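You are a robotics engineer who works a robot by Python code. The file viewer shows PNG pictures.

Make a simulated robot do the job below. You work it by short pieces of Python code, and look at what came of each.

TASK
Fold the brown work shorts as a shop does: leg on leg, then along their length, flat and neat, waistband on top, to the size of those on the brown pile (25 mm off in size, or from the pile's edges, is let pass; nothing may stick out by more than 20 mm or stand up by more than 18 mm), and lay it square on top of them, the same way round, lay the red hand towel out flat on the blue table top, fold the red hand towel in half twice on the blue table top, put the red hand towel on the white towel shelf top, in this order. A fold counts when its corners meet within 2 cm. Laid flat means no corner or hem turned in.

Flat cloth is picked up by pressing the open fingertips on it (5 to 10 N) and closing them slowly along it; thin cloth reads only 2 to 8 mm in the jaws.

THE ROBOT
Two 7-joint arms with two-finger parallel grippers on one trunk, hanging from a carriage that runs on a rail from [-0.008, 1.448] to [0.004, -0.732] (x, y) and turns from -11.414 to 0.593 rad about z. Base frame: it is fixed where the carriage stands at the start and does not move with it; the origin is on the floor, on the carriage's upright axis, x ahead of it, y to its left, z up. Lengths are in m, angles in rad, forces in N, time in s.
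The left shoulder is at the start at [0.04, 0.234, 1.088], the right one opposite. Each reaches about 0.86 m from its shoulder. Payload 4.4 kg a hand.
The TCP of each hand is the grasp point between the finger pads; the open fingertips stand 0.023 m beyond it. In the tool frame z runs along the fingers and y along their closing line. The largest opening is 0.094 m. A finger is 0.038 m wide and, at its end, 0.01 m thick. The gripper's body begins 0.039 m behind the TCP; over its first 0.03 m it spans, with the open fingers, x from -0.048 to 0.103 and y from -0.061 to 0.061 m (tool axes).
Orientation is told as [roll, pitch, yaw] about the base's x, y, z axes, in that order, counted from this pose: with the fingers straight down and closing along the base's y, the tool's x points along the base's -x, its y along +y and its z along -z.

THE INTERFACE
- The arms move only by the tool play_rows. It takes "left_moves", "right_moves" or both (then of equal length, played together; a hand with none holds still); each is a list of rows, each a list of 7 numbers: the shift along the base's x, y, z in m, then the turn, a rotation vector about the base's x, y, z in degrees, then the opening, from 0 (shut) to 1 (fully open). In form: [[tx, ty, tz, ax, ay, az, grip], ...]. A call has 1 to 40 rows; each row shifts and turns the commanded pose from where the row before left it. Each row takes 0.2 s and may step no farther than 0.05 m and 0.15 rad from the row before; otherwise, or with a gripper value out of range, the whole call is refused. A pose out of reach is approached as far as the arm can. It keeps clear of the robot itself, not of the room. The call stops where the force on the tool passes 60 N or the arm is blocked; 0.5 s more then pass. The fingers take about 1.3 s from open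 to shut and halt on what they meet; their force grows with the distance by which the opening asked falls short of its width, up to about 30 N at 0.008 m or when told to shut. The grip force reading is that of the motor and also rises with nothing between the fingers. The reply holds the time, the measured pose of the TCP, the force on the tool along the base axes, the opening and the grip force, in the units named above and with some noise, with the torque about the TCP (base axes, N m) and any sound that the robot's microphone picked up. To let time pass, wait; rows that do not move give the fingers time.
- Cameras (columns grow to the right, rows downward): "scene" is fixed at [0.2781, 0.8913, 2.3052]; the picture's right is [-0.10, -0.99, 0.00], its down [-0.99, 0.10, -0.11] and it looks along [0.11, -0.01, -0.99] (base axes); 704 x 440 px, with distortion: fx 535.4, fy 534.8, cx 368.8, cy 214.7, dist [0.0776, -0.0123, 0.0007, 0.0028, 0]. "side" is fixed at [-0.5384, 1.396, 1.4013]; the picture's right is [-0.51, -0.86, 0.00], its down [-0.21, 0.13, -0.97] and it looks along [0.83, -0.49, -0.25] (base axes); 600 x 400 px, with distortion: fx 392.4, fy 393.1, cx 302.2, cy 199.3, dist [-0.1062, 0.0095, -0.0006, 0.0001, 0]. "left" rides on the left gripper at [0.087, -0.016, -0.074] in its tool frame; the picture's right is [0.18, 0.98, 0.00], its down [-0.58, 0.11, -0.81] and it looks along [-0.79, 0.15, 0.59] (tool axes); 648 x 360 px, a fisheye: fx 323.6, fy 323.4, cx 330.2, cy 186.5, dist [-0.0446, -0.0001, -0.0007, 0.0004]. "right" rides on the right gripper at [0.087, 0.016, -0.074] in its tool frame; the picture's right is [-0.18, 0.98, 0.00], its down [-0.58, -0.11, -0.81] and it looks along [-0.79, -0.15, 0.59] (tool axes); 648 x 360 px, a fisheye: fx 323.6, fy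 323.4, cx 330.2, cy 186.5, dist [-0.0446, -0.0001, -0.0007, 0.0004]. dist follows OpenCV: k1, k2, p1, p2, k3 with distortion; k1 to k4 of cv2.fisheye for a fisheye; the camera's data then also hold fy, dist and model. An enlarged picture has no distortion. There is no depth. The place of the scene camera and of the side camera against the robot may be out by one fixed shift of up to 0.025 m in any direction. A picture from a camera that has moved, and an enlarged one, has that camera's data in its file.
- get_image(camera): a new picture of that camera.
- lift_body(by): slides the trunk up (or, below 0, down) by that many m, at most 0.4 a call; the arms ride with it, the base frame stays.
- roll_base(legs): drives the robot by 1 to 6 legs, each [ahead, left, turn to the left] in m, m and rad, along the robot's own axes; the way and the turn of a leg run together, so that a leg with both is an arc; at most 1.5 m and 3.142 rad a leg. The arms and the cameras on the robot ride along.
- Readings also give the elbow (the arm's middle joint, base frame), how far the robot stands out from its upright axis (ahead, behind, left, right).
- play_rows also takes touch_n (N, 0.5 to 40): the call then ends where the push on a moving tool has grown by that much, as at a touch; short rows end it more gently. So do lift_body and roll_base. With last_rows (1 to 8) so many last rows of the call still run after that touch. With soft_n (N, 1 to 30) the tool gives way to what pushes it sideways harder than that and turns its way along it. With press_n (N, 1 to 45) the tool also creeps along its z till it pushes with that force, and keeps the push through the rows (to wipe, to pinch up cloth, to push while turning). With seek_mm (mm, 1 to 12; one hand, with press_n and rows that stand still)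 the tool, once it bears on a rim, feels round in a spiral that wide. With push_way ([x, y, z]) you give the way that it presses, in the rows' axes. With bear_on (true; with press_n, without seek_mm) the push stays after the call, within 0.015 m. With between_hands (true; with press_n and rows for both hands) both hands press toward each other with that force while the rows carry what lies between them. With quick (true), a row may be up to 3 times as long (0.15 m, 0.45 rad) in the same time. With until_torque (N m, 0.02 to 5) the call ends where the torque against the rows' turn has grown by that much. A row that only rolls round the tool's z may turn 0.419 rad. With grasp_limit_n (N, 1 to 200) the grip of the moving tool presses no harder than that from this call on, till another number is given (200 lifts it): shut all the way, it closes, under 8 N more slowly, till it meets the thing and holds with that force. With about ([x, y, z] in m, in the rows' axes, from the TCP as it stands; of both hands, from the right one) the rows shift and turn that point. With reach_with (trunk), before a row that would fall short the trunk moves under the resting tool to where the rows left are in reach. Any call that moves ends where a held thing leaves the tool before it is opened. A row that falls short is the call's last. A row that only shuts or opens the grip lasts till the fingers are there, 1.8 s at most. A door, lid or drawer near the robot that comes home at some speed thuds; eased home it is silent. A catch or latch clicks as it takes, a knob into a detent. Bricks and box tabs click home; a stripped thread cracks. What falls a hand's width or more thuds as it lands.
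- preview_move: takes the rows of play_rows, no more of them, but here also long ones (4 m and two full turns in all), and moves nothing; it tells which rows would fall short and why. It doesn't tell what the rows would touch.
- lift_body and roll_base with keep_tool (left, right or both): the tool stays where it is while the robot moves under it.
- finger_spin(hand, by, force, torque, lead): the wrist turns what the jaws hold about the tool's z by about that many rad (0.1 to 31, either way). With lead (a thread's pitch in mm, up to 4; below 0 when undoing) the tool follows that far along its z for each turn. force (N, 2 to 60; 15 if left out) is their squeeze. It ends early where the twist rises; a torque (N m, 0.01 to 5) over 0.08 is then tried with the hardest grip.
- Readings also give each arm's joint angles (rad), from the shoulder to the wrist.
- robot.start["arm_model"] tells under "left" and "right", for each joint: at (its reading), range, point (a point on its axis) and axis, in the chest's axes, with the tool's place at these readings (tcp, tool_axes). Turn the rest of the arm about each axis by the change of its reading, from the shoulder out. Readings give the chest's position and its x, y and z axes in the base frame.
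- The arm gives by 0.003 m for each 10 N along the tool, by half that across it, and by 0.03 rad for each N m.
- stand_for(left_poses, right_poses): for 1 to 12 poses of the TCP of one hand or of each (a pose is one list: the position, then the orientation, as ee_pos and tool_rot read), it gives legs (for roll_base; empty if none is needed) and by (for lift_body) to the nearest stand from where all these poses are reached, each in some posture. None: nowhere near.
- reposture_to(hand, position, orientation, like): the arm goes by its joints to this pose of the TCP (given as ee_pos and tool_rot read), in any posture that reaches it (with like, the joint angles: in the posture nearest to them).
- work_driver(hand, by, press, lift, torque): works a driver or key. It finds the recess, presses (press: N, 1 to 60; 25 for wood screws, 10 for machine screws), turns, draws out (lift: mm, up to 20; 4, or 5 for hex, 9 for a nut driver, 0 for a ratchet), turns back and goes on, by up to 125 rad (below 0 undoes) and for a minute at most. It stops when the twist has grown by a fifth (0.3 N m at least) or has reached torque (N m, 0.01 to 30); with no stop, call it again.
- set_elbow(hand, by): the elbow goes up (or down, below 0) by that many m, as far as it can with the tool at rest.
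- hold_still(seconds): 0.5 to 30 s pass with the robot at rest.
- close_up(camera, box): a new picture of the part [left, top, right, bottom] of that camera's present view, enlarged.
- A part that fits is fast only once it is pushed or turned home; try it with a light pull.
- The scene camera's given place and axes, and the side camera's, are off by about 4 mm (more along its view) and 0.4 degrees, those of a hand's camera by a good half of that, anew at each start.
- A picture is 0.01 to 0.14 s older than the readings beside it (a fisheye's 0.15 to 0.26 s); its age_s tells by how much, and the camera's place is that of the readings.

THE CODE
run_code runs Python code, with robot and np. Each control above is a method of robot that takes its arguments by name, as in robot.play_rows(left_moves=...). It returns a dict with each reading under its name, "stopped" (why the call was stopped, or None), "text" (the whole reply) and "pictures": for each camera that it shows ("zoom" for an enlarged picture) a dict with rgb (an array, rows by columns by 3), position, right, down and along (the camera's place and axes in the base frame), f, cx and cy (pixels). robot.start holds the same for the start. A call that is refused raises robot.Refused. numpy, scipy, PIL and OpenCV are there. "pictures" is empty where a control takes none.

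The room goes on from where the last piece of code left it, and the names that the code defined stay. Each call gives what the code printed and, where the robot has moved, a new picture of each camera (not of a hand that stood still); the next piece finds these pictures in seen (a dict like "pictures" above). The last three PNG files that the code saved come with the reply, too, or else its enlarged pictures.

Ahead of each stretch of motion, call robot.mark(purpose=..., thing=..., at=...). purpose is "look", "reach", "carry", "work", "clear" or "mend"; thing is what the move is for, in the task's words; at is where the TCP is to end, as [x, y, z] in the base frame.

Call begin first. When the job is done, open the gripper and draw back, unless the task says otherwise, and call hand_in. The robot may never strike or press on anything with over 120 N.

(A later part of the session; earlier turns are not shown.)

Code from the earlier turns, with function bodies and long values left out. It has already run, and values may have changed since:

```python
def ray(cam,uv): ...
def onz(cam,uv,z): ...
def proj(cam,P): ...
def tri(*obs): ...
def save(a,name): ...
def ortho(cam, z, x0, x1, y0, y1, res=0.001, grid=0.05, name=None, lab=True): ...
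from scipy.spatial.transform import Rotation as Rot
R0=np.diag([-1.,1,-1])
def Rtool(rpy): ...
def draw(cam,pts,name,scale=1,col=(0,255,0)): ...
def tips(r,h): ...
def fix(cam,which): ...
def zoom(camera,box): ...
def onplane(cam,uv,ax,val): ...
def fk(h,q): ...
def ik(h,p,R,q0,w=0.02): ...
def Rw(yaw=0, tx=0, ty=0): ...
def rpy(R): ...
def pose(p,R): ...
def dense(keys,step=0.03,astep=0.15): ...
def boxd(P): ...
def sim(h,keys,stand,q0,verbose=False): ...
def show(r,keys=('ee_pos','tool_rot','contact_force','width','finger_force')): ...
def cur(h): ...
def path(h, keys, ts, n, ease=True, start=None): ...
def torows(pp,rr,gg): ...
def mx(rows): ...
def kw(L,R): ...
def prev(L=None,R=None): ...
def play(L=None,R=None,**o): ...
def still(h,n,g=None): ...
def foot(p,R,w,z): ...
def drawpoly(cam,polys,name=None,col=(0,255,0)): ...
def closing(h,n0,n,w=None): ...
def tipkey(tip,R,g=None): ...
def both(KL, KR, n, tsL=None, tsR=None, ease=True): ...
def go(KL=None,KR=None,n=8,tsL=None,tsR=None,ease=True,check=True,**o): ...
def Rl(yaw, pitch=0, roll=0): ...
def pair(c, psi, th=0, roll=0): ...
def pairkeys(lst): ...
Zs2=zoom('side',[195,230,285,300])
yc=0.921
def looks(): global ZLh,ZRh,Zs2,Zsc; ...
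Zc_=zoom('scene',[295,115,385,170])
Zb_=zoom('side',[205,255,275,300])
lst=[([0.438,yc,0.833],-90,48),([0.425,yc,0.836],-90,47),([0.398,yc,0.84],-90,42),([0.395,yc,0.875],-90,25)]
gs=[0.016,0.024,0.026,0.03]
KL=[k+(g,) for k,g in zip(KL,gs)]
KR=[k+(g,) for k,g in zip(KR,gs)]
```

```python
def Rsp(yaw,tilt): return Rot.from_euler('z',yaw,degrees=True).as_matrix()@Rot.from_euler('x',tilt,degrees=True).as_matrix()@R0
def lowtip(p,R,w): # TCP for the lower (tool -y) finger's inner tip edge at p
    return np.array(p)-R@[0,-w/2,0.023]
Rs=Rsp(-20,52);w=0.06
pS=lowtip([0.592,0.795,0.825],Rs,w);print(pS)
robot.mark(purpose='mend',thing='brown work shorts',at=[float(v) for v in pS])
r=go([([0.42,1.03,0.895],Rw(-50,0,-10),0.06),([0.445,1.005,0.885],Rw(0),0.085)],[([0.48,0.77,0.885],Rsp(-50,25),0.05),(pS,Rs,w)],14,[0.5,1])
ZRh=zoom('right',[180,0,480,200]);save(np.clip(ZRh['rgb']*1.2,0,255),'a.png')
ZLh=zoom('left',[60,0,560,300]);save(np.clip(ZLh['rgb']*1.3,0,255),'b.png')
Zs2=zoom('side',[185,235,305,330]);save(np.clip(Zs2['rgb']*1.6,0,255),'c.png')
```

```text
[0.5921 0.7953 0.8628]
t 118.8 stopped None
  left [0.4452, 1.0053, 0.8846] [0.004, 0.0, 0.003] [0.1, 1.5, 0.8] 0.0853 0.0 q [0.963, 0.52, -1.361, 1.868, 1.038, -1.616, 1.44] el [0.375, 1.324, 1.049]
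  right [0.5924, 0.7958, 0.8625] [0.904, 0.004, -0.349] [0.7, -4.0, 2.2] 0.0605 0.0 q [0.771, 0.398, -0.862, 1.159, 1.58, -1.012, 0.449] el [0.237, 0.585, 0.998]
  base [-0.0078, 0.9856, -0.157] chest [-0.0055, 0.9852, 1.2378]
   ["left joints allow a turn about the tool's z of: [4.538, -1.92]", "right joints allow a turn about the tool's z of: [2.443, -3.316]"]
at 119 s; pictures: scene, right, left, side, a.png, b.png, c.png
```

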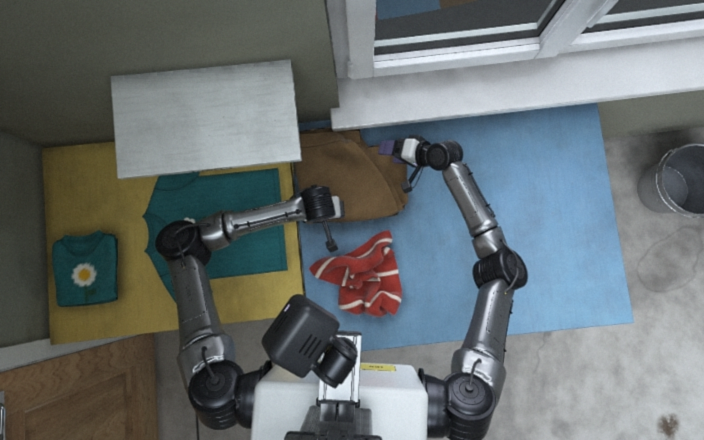

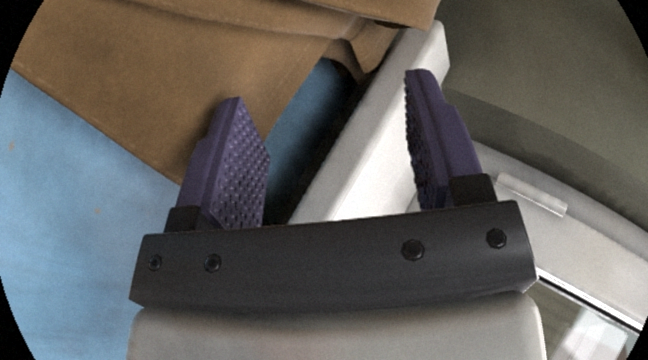

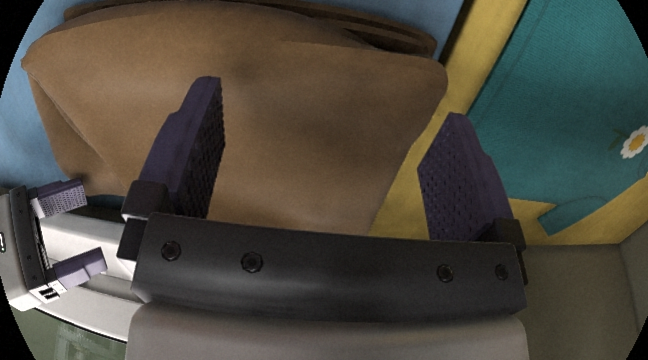

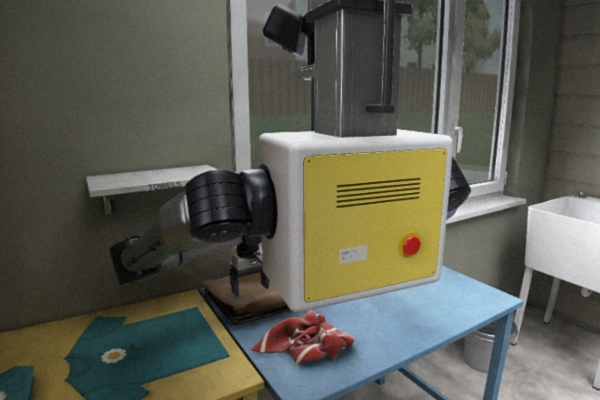

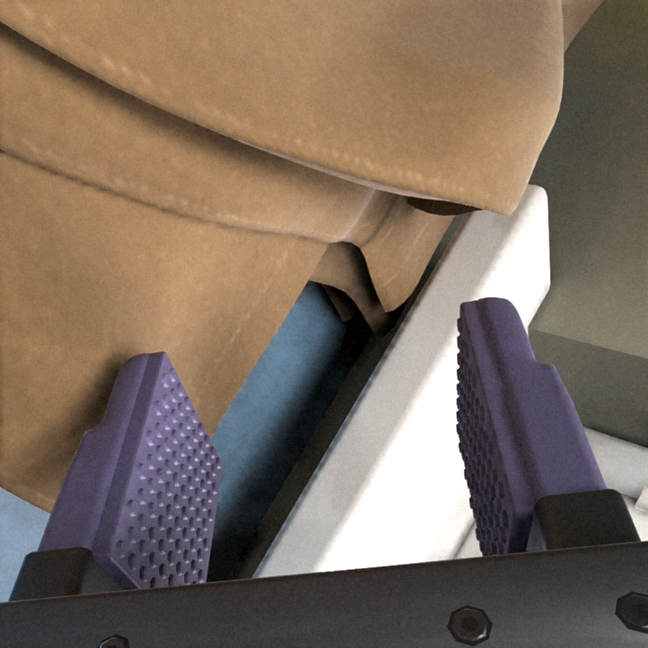

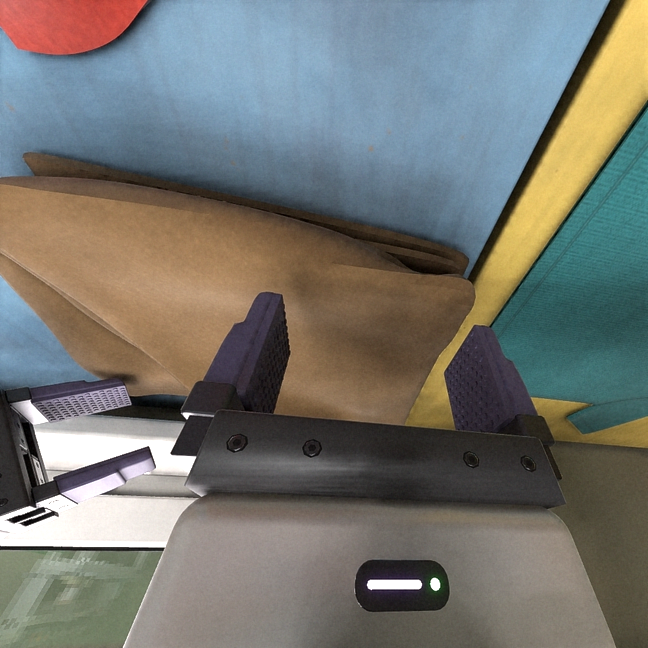

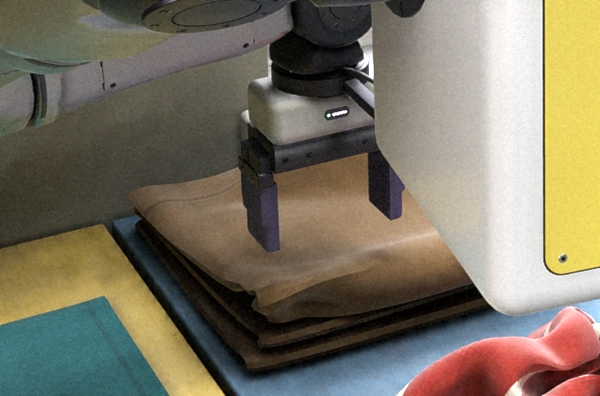

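```python
Zc_=zoom('scene',[325,118,395,178]);save(np.clip(Zc_['rgb']*1.5,0,255),'c.png')
Za_=zoom('right',[270,0,450,100]);save(np.clip(Za_['rgb']*1.3,0,255),'a.png')
```

```text
at 119 s; pictures: c.png, a.png
```

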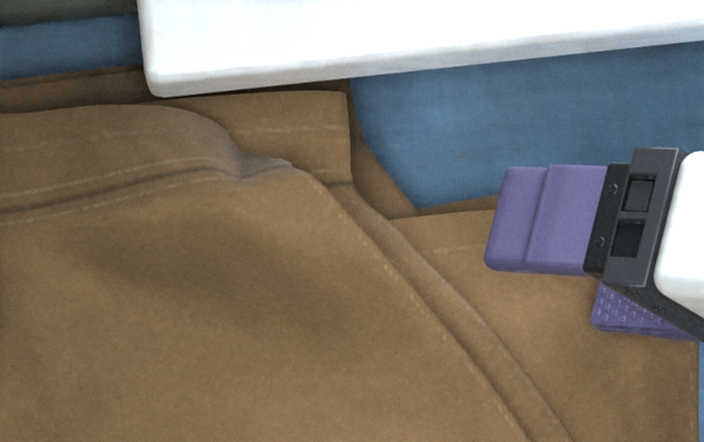

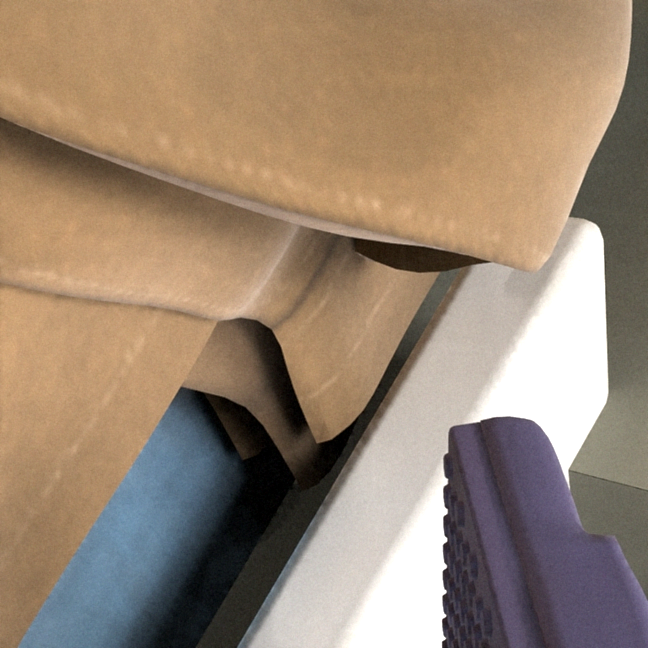

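```python
def curve3d(c1,pts1,c2,pts2):
    p2=np.array(pts2,float);d=np.concatenate([np.linspace(p2[i],p2[i+1],30) for i in range(len(p2)-1)])
    out=[]
    for uv in pts1:
        res=[tri((c1,uv),(c2,q)) for q in d];k=int(np.argmin([x[1][0] for x in res]));out.append(np.r_[res[k][0],res[k][1][0]])
    return np.array(out)
print('top seam\n',curve3d(Za_,[(0,120),(100,155),(200,193),(300,225),(400,245),(535,270)],Zc_,[(530,440),(470,360),(410,290),(350,220),(305,172),(290,165)]))
print('lower seam\n',curve3d(Za_,[(0,284),(100,303),(220,320),(272,330),(318,442)],Zc_,[(568,440),(500,345),(440,275),(385,218),(352,185),(347,93)]))
print('lower corner',tri((Za_,(318,442)),(Zc_,(347,93))))
for z in(0.795,0.80,0.81):print('tucked tip',onz(Za_,(355,248),z),onz(Za_,(420,271),z+0.01))
```

```text
top seam
 [[0.5554 0.8425 0.8194 0.0001]
 [0.5648 0.8487 0.8242 0.    ]
 [0.5798 0.8591 0.8251 0.    ]
 [0.5953 0.8702 0.8288 0.    ]
 [0.6066 0.8793 0.8377 0.    ]
 [0.6236 0.8934 0.8508 0.    ]]
lower seam
 [[0.5791 0.8392 0.8016 0.    ]
 [0.5915 0.8484 0.8064 0.    ]
 [0.6069 0.8608 0.8144 0.    ]
 [0.6229 0.8724 0.8111 0.    ]
 [0.6754 0.884  0.7961 0.0002]]
lower corner (array([0.6802, 0.8849, 0.7936]), [0.0014, 0.0014])
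tucked tip [0.6511 0.9157 0.795 ] [0.6623 0.9222 0.805 ]
tucked tip [0.6448 0.9104 0.8   ] [0.655  0.9161 0.81  ]
tucked tip [0.6323 0.8997 0.81  ] [0.6405 0.9039 0.82  ]
at 119 s; pictures: none, as the robot has not moved
```

```python
print('apex',tri((Za_,(535,270)),(Zc_,(303,169))))
robot.mark(purpose='mend',thing='brown work shorts',at=[float(v) for v in lowtip([0.612,0.903,0.819],Rs,w)])
r=go(None,[(lowtip([0.596,0.84,0.819],Rs,w),Rs,w),(lowtip([0.612,0.903,0.819],Rs,w),Rs,w)],10,[0.4,1])
ZRh=zoom('right',[150,0,480,220]);save(np.clip(ZRh['rgb']*1.2,0,255),'a.png')
Zc_=zoom('scene',[315,112,400,180]);save(np.clip(Zc_['rgb']*1.5,0,255),'c.png')
```

```text
apex (array([0.639 , 0.9049, 0.8433]), [0.0014, 0.0014])
t 121.3 stopped None
  left [0.4452, 1.0052, 0.8847] [0.004, 0.0, 0.003] [-1.6, -0.2, -0.2] 0.0853 0.1 q [0.963, 0.52, -1.363, 1.868, 1.038, -1.616, 1.44] el [0.375, 1.324, 1.049]
  right [0.6123, 0.9031, 0.8576] [0.906, -0.007, -0.349] [-0.6, -4.1, 2.2] 0.0605 0.0 q [0.82, 0.201, -0.942, 1.054, 1.475, -0.911, 0.543] el [0.271, 0.654, 0.998]
  base [-0.0078, 0.9856, -0.157] chest [-0.0055, 0.9851, 1.2379]
   ["right joints allow a turn about the tool's z of: [2.443, -3.491]"]
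at 121 s; pictures: scene, right, side, a.png, c.png
```

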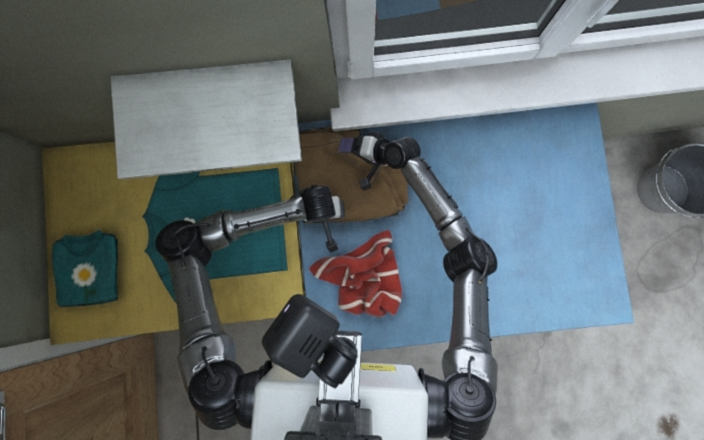

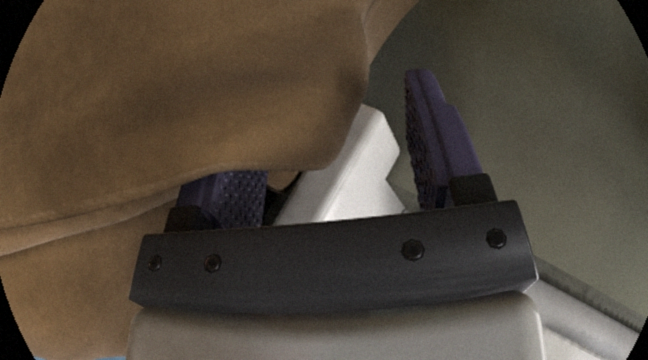

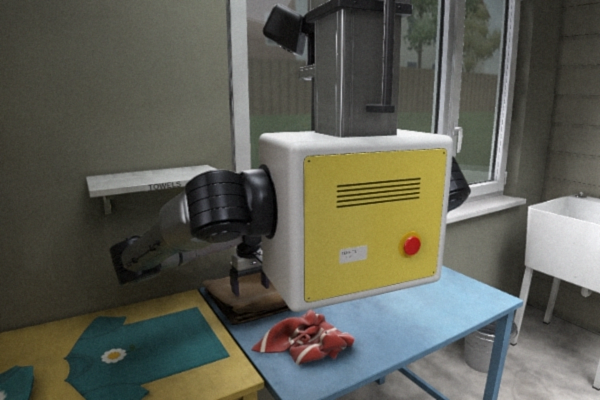

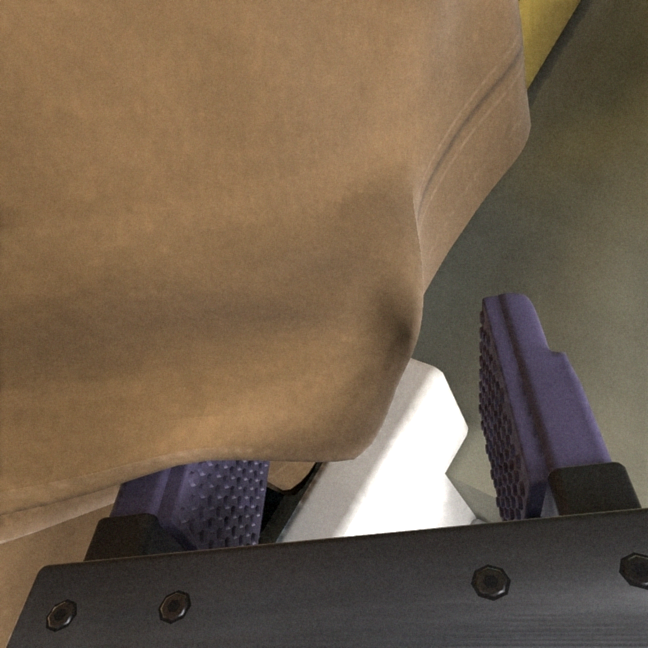

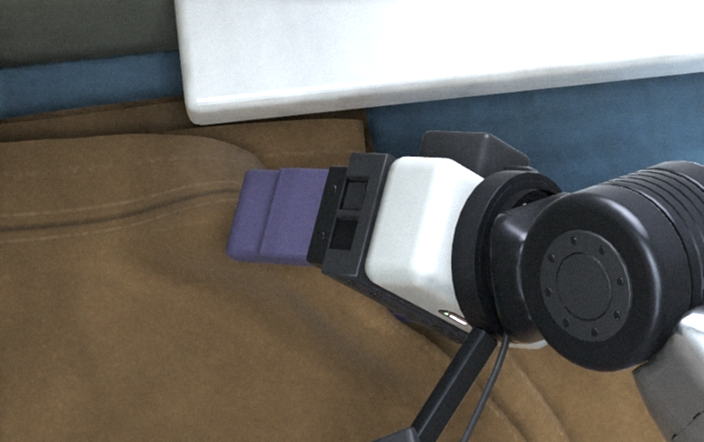

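```python
robot.mark(purpose='mend',thing='brown work shorts',at=[float(v) for v in lowtip([0.655,0.92,0.819],Rs,w)])
r=go(None,[(lowtip([0.628,0.92,0.818],Rs,w),Rs,w),(lowtip([0.656,0.922,0.818],Rs,w),Rs,w)],7,[0.45,1])
ZRh=zoom('right',[150,0,480,220]);save(np.clip(ZRh['rgb']*1.2,0,255),'a.png')
Zc_=zoom('scene',[315,112,400,180]);save(np.clip(Zc_['rgb']*1.5,0,255),'c.png')
```

```text
t 123.2 stopped None
  left [0.4453, 1.0053, 0.8847] [0.004, 0.0, 0.003] [-1.9, -1.3, -0.2] 0.0853 0.2 q [0.963, 0.52, -1.363, 1.868, 1.038, -1.616, 1.44] el [0.375, 1.324, 1.049]
  right [0.656, 0.9221, 0.8551] [0.915, 0.005, -0.347] [-0.1, -4.0, 1.7] 0.0605 0.3 q [0.922, 0.028, -0.887, 0.695, 1.546, -0.941, 0.34] el [0.306, 0.713, 1.027]
  base [-0.0078, 0.9856, -0.157] chest [-0.0055, 0.9852, 1.2379]
   ["right joints allow a turn about the tool's z of: [2.618, -3.316]"]
at 123 s; pictures: scene, right, side, a.png, c.png
```

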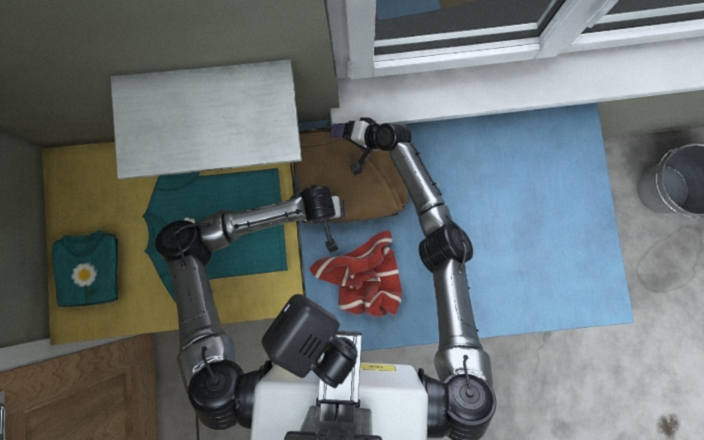

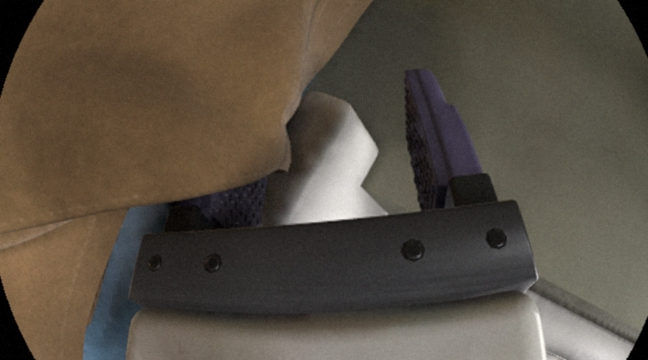

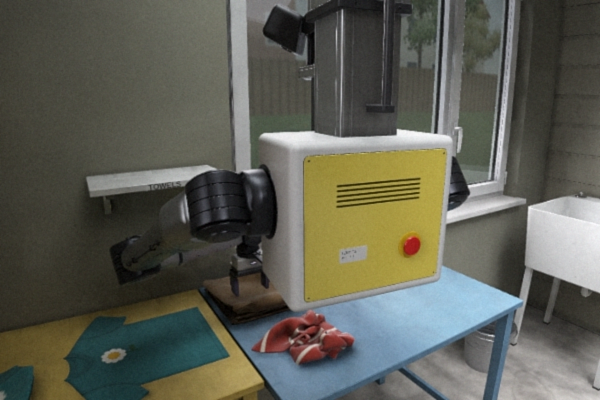

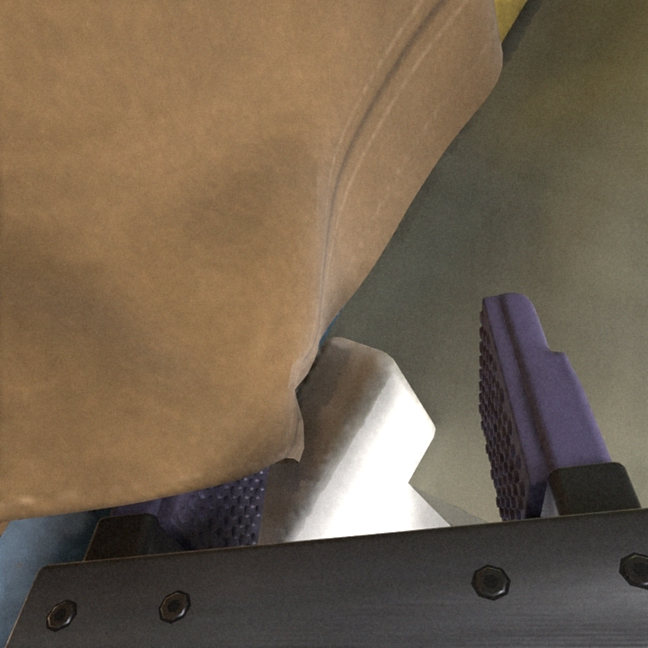

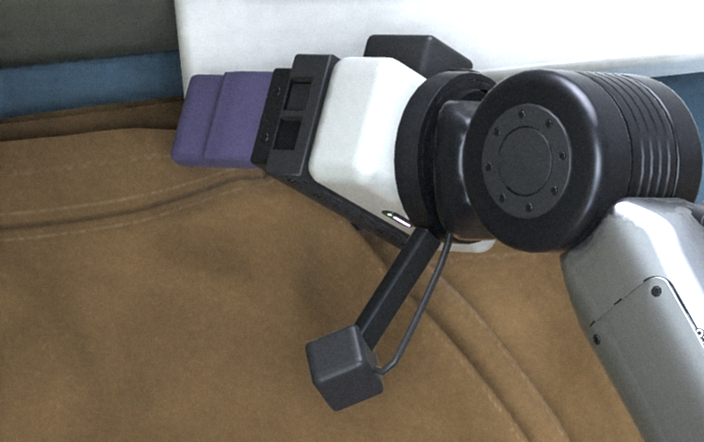

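```python
robot.mark(purpose='clear',thing='brown work shorts',at=[0.62,0.79,0.87])
r=go(None,[(lowtip([0.654,0.895,0.813],Rs,w),Rs,w),(lowtip([0.648,0.85,0.812],Rs,w),Rs,w),(lowtip([0.615,0.79,0.83],Rs,w),Rs,w)],11,[0.3,0.62,1])
ZRh=zoom('right',[220,0,480,160]);save(np.clip(ZRh['rgb']*1.2,0,255),'a.png')
Zc_=zoom('scene',[315,112,400,180]);save(np.clip(Zc_['rgb']*1.5,0,255),'c.png')
```

```text
t 125.8 stopped None
  left [0.4451, 1.005, 0.8846] [0.004, 0.0, 0.003] [-0.4, -1.5, -1.8] 0.0853 0.0 q [0.962, 0.52, -1.363, 1.868, 1.038, -1.616, 1.44] el [0.375, 1.324, 1.049]
  right [0.6149, 0.7899, 0.8677] [0.904, 0.002, -0.349] [-0.3, -2.6, 1.7] 0.0605 0.1 q [0.822, 0.351, -0.845, 1.038, 1.599, -1.045, 0.386] el [0.255, 0.599, 1.008]
  base [-0.0078, 0.9856, -0.157] chest [-0.0055, 0.985, 1.238]
   ["right joints allow a turn about the tool's z of: [2.618, -3.316]"]
at 126 s; pictures: scene, right, side, a.png, c.png
```

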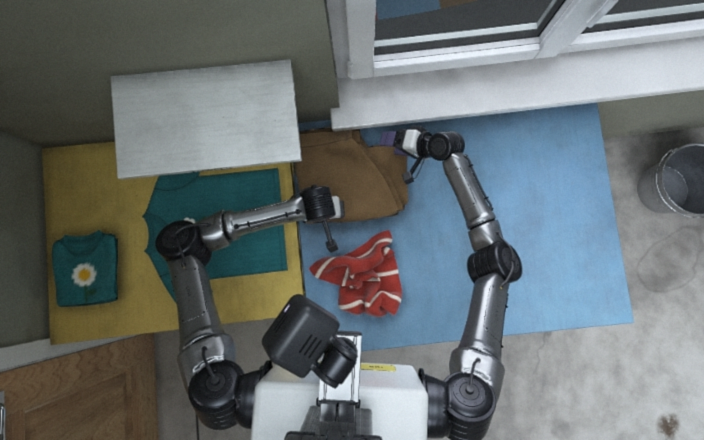

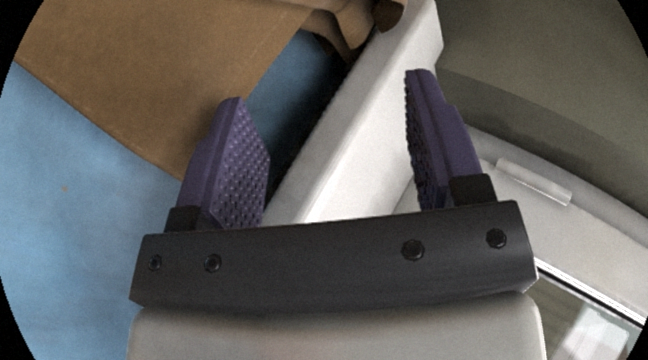

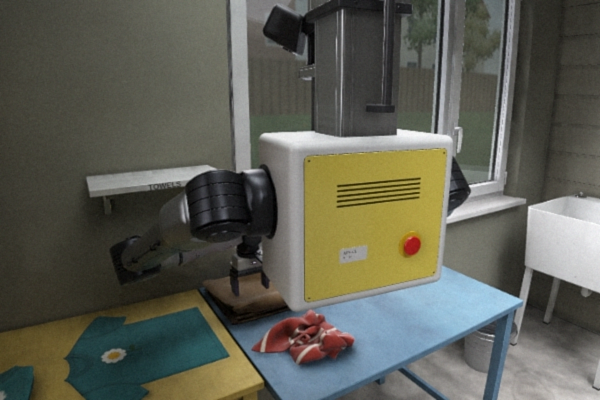

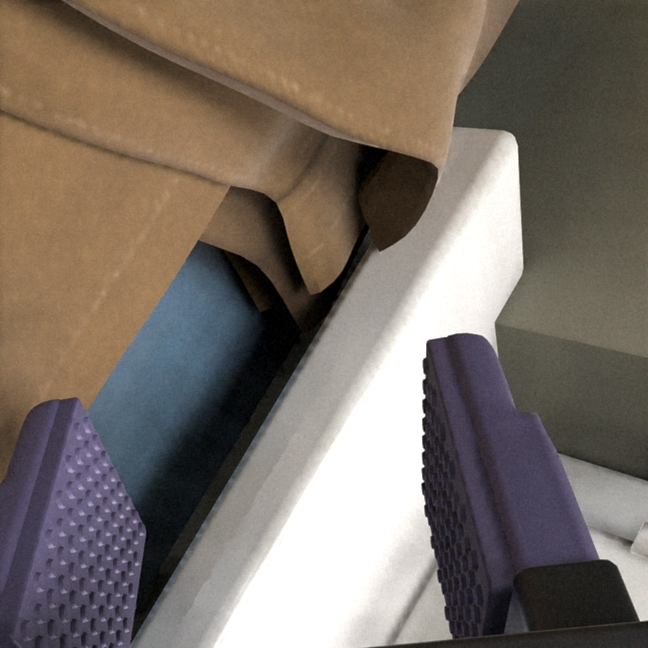

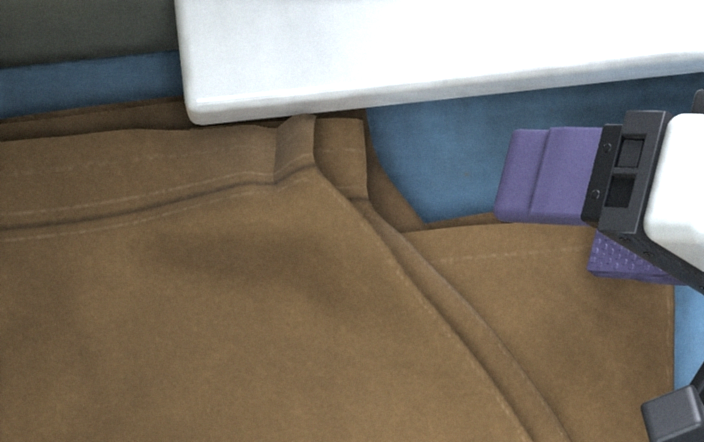

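```python
print('kink base corner',tri((ZRh,(438,166)),(Zc_,(316,166))))
print('kink tip',tri((ZRh,(381,250)),(Zc_,(314,115))))
print('lower corner',tri((ZRh,(315,294)),(Zc_,(363,119))))
print('lower notch',tri((ZRh,(277,200)),(Zc_,(368,198))))
Zsc=zoom('scene',[280,110,430,240]);ortho(Zsc,0.805,0.38,0.76,0.7,1.12,res=0.0006,name='c.png')
Zs2=zoom('side',[190,255,290,330]);save(np.clip(Zs2['rgb']*1.7,0,255),'b.png')
ZLh=zoom('left',[260,100,480,320]);save(np.clip(ZLh['rgb']*1.3,0,255),'a.png')
```

```text
kink base corner (array([0.6515, 0.9081, 0.8316]), [0.002, 0.002])
kink tip (array([0.682 , 0.9061, 0.8067]), [0.0007, 0.0007])
lower corner (array([0.6816, 0.8847, 0.7931]), [0.0008, 0.0008])
lower notch (array([0.6454, 0.8862, 0.793 ]), [0.001, 0.001])
at 126 s; pictures: c.png, b.png, a.png
```

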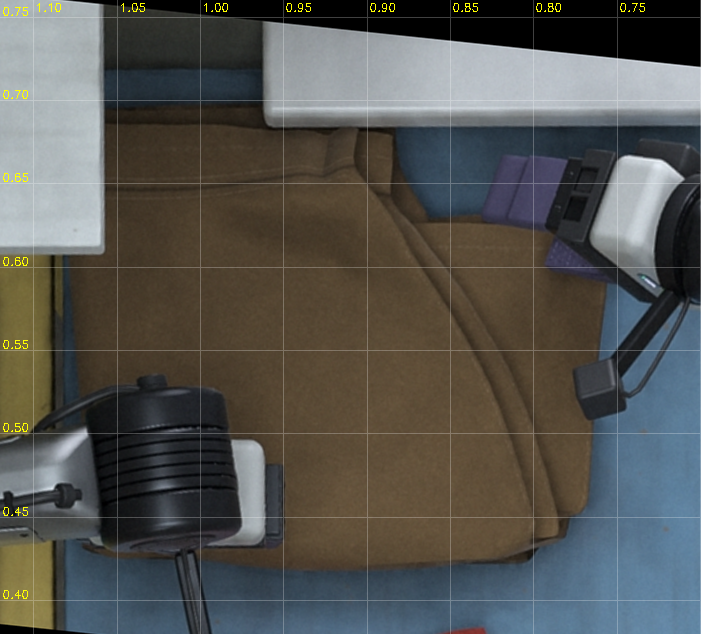

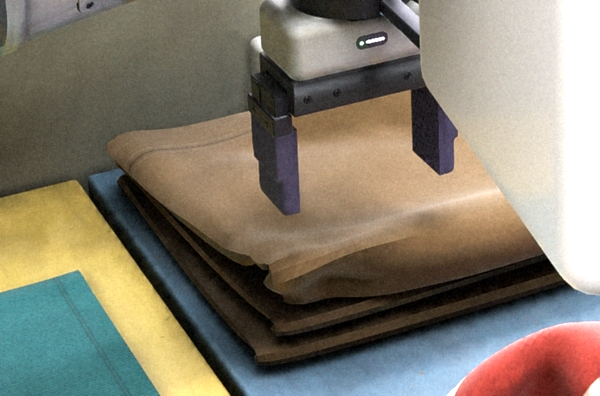

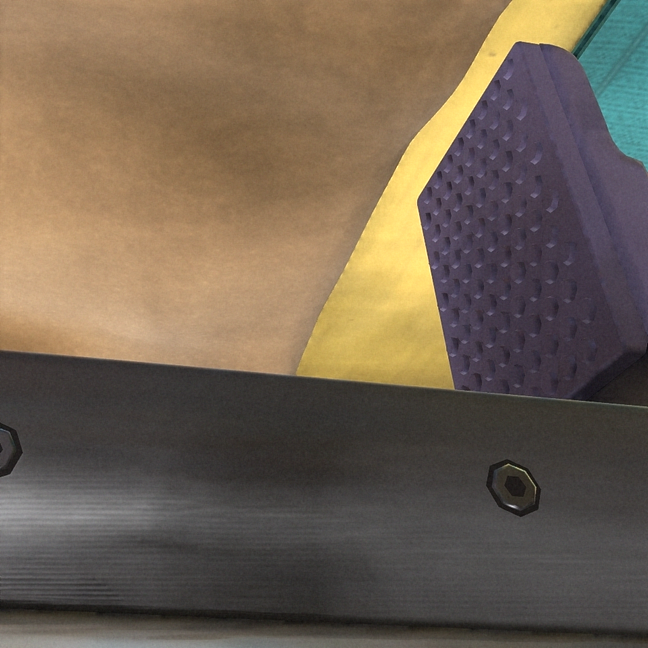

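```python
print('straight corner',onz(Zs2,(107,147),0.79),onz(Zs2,(107,147),0.80))
robot.mark(purpose='work',thing='brown work shorts',at=[0.645,1.112,0.83])
r=go([([0.56,1.085,0.885],Rw(0),0.02),([0.635,1.114,0.86],Rw(0),0.0)],None,10,[0.55,1])
ZLh=zoom('left',[100,0,400,220]);save(np.clip(ZLh['rgb']*1.3,0,255),'a.png')
Zs2=zoom('side',[190,255,290,330]);save(np.clip(Zs2['rgb']*1.7,0,255),'b.png')
```

```text
straight corner [0.6998 1.0769 0.79  ] [0.6797 1.0822 0.8   ]
t 129.0 stopped None
  left [0.6353, 1.1127, 0.8603] [-0.007, 0.0, 0.002] [0.7, 1.1, -0.8] 0.0 23.7 q [1.059, 0.529, -1.283, 1.208, 1.161, -1.424, 0.803] el [0.392, 1.325, 1.081]
  right [0.6153, 0.7905, 0.8677] [0.904, 0.002, -0.349] [-0.5, -3.1, 1.6] 0.0605 0.0 q [0.822, 0.347, -0.845, 1.035, 1.6, -1.045, 0.382] el [0.255, 0.6, 1.009]
  base [-0.0078, 0.9856, -0.157] chest [-0.0054, 0.9851, 1.2388]
   ["left joints allow a turn about the tool's z of: [3.84, -2.269]"]
at 129 s; pictures: scene, left, side, a.png, b.png
```

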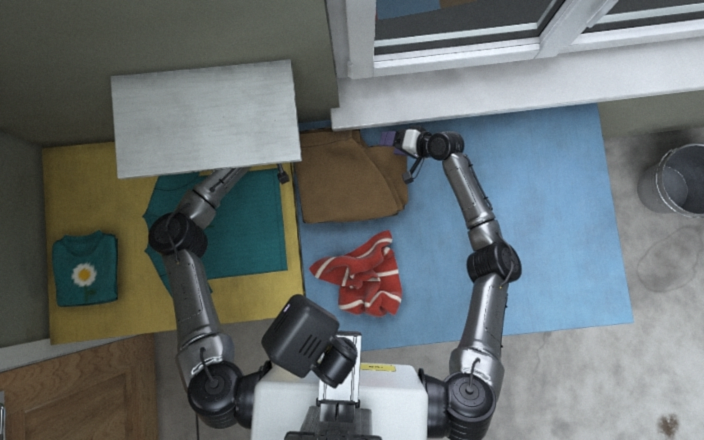

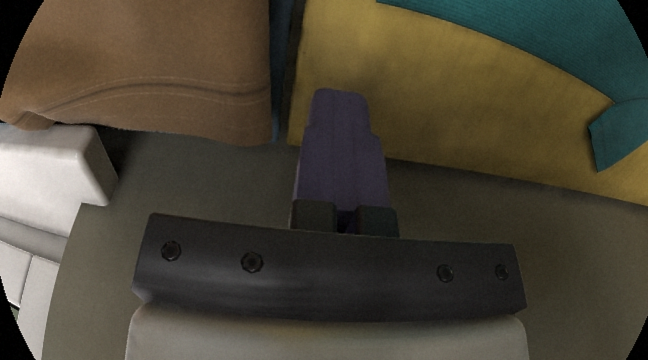

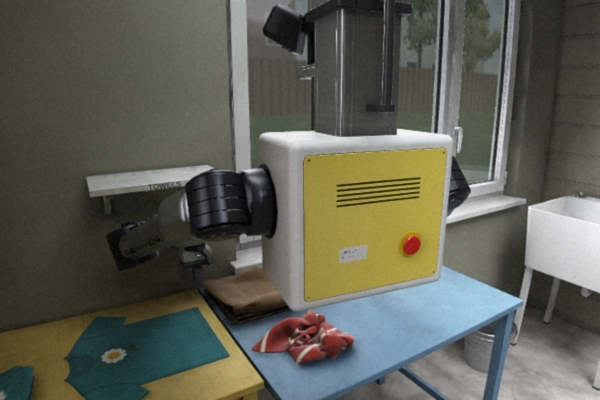

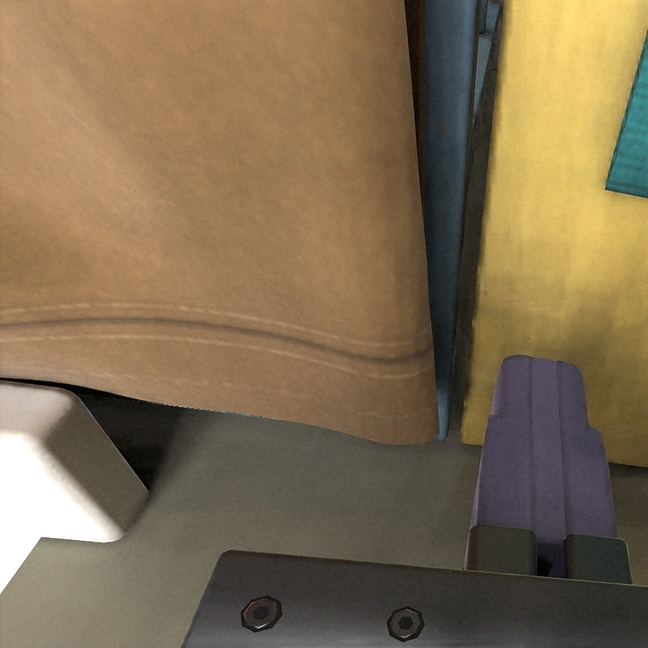

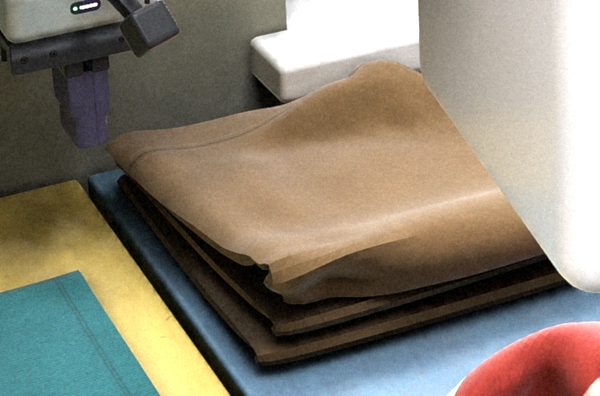

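```python
print('corner',tri((ZLh,(438,438)),(Zs2,(107,147))))
print('band seam at edge',tri((ZLh,(431,352)),(Zs2,(128,169))))
print('edge',curve3d(ZLh,[(425,260),(416,130),(406,10)],Zs2,[(128,169),(160,200),(195,232),(225,255),(250,264)]))
Zsc=zoom('scene',[285,150,415,240]);save(np.clip(Zsc['rgb']*1.4,0,255),'c.png')
```

```text
corner (array([0.6947, 1.0824, 0.795 ]), [0.0044, 0.0044])
band seam at edge (array([0.6551, 1.079 , 0.7942]), [0.003, 0.003])
edge [[0.6191 1.0805 0.8042 0.0001]
 [0.5897 1.0782 0.8049 0.0001]
 [0.5708 1.0761 0.8047 0.0001]]
at 129 s; pictures: c.png
```

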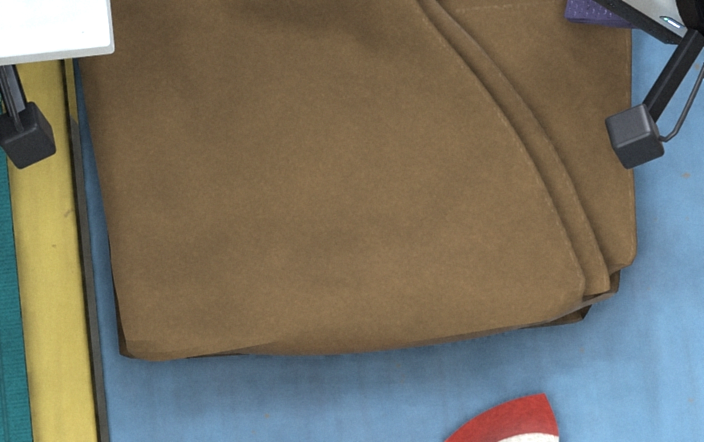

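```python
robot.mark(purpose='work',thing='brown work shorts',at=[0.655,1.076,0.809])
r=go([([0.654,1.104,0.815],Rw(0),0.0),([0.655,1.096,0.809],Rw(0),0.0),([0.655,1.0755,0.809],Rw(0),0.0)],None,11,[0.35,0.5,1])
ZLh=zoom('left',[0,0,400,260]);save(np.clip(ZLh['rgb']*1.3,0,255),'a.png')
Zs2=zoom('side',[190,255,290,330]);save(np.clip(Zs2['rgb']*1.7,0,255),'b.png')
Zsc=zoom('scene',[280,110,430,240]);ortho(Zsc,0.805,0.38,0.76,0.7,1.12,res=0.0006,name='c.png')
```

```text
t 131.5 stopped None
  left [0.6558, 1.0785, 0.8101] [0.005, -0.005, -0.003] [1.6, 5.3, 1.3] 0.0 23.9 q [1.037, 0.347, -1.292, 0.916, 1.115, -1.333, 0.707] el [0.398, 1.259, 1.062]
  right [0.6157, 0.7914, 0.8678] [0.906, 0.002, -0.349] [-0.3, -3.1, 2.1] 0.0605 0.0 q [0.822, 0.347, -0.845, 1.033, 1.6, -1.045, 0.382] el [0.2559, 0.6, 1.009]
  base [-0.0078, 0.9856, -0.157] chest [-0.0051, 0.9857, 1.2388]
   ["left joints allow a turn about the tool's z of: [3.665, -2.443]"]
at 132 s; pictures: scene, left, side, a.png, b.png, c.png
```

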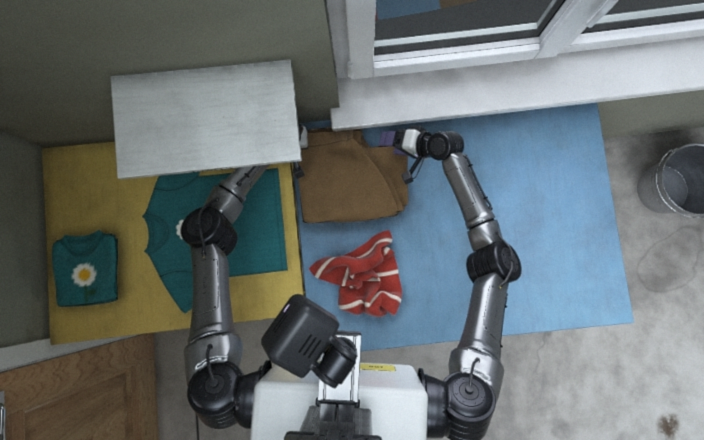

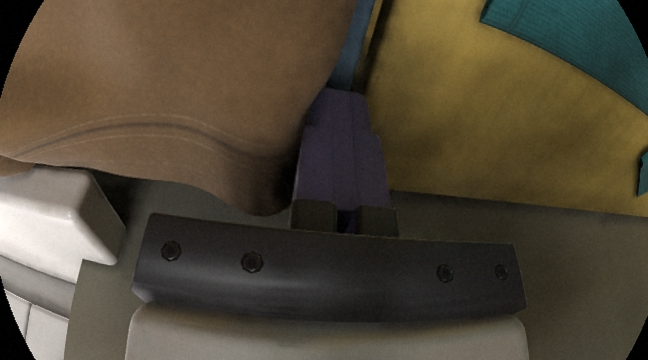

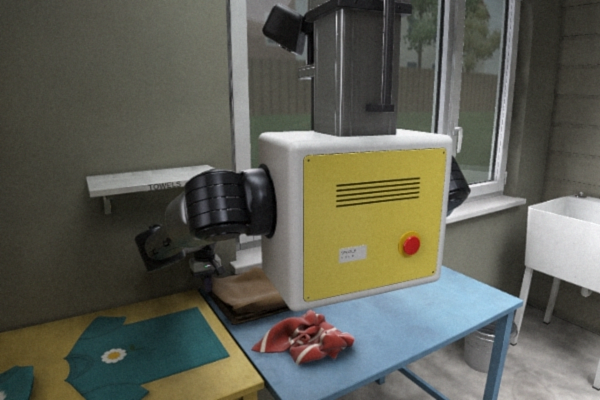

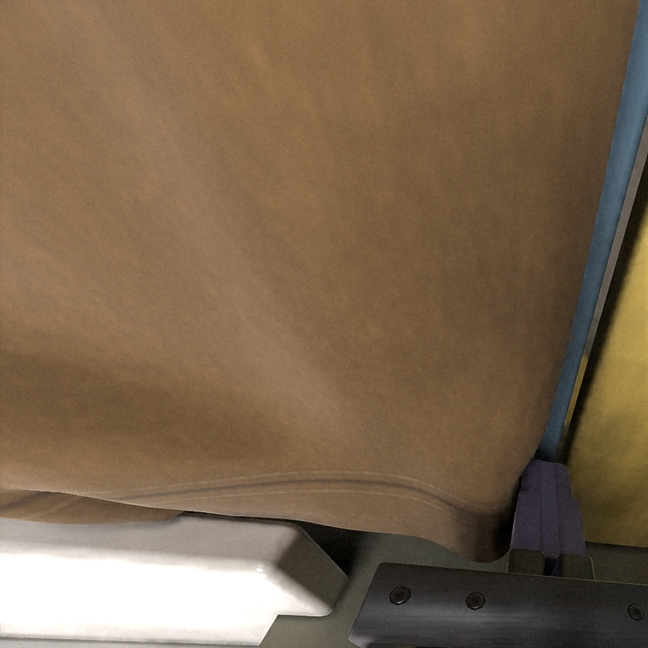

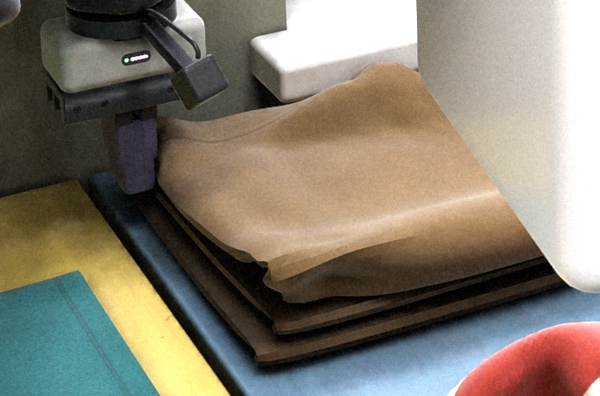

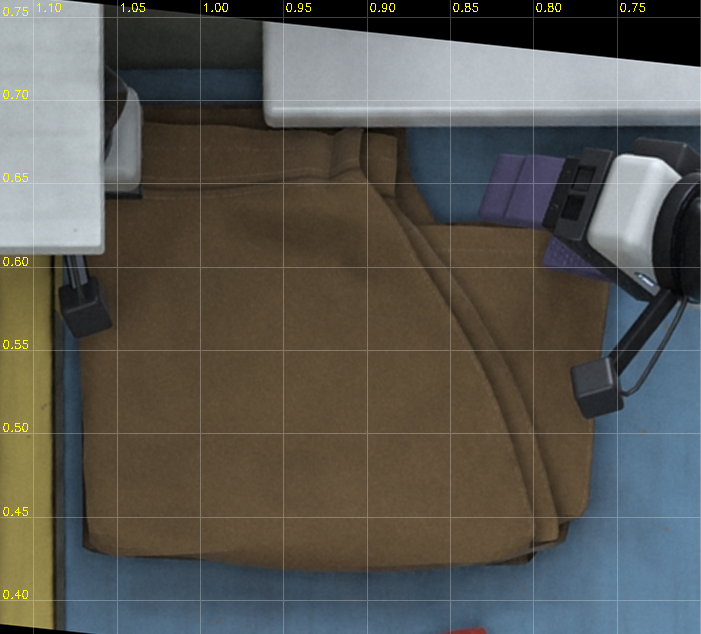

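```python
robot.mark(purpose='clear',thing='brown work shorts',at=[0.62,1.10,0.87])
Rp=Rl(0,-14)
def tipat(p,R): return np.array(p)-R[:,2]*0.023
r=go([([0.655,1.095,0.812],Rw(0),0.0),([0.635,1.10,0.865],Rw(0),0.0)],[(tipat([0.615,0.84,0.855],Rsp(-12,30)),Rsp(-12,30),0.03),(tipat([0.615,0.895,0.858],Rp),Rp,0.0)],11,[0.3,1],[0.5,1])
ZLh=zoom('left',[0,0,400,260]);save(np.clip(ZLh['rgb']*1.3,0,255),'a.png')
Zs2=zoom('side',[190,255,290,330]);save(np.clip(Zs2['rgb']*1.7,0,255),'b.png')
ZRh=zoom('right',[150,0,510,220]);save(np.clip(ZRh['rgb']*1.2,0,255),'c.png')
```

```text
t 134.5 stopped None
  left [0.6333, 1.0973, 0.8643] [0.003, 0.003, -0.005] [0.1, 1.3, -1.2] 0.0 24.0 q [1.075, 0.503, -1.299, 1.21, 1.161, -1.443, 0.826] el [0.396, 1.315, 1.0819]
  right [0.6089, 0.894, 0.8803] [-0.003, -0.248, 0.002] [0.3, -2.0, 0.0] 0.0 23.3 q [1.112, 0.133, -1.375, 1.141, 0.916, -1.332, 0.855] el [0.329, 0.676, 1.076]
  base [-0.0078, 0.9856, -0.157] chest [-0.0055, 0.985, 1.2372]
   ["left joints allow a turn about the tool's z of: [3.84, -2.269]", "right joints allow a turn about the tool's z of: [2.793, -4.014]"]
at 134 s; pictures: scene, right, left, side, a.png, b.png, c.png
```

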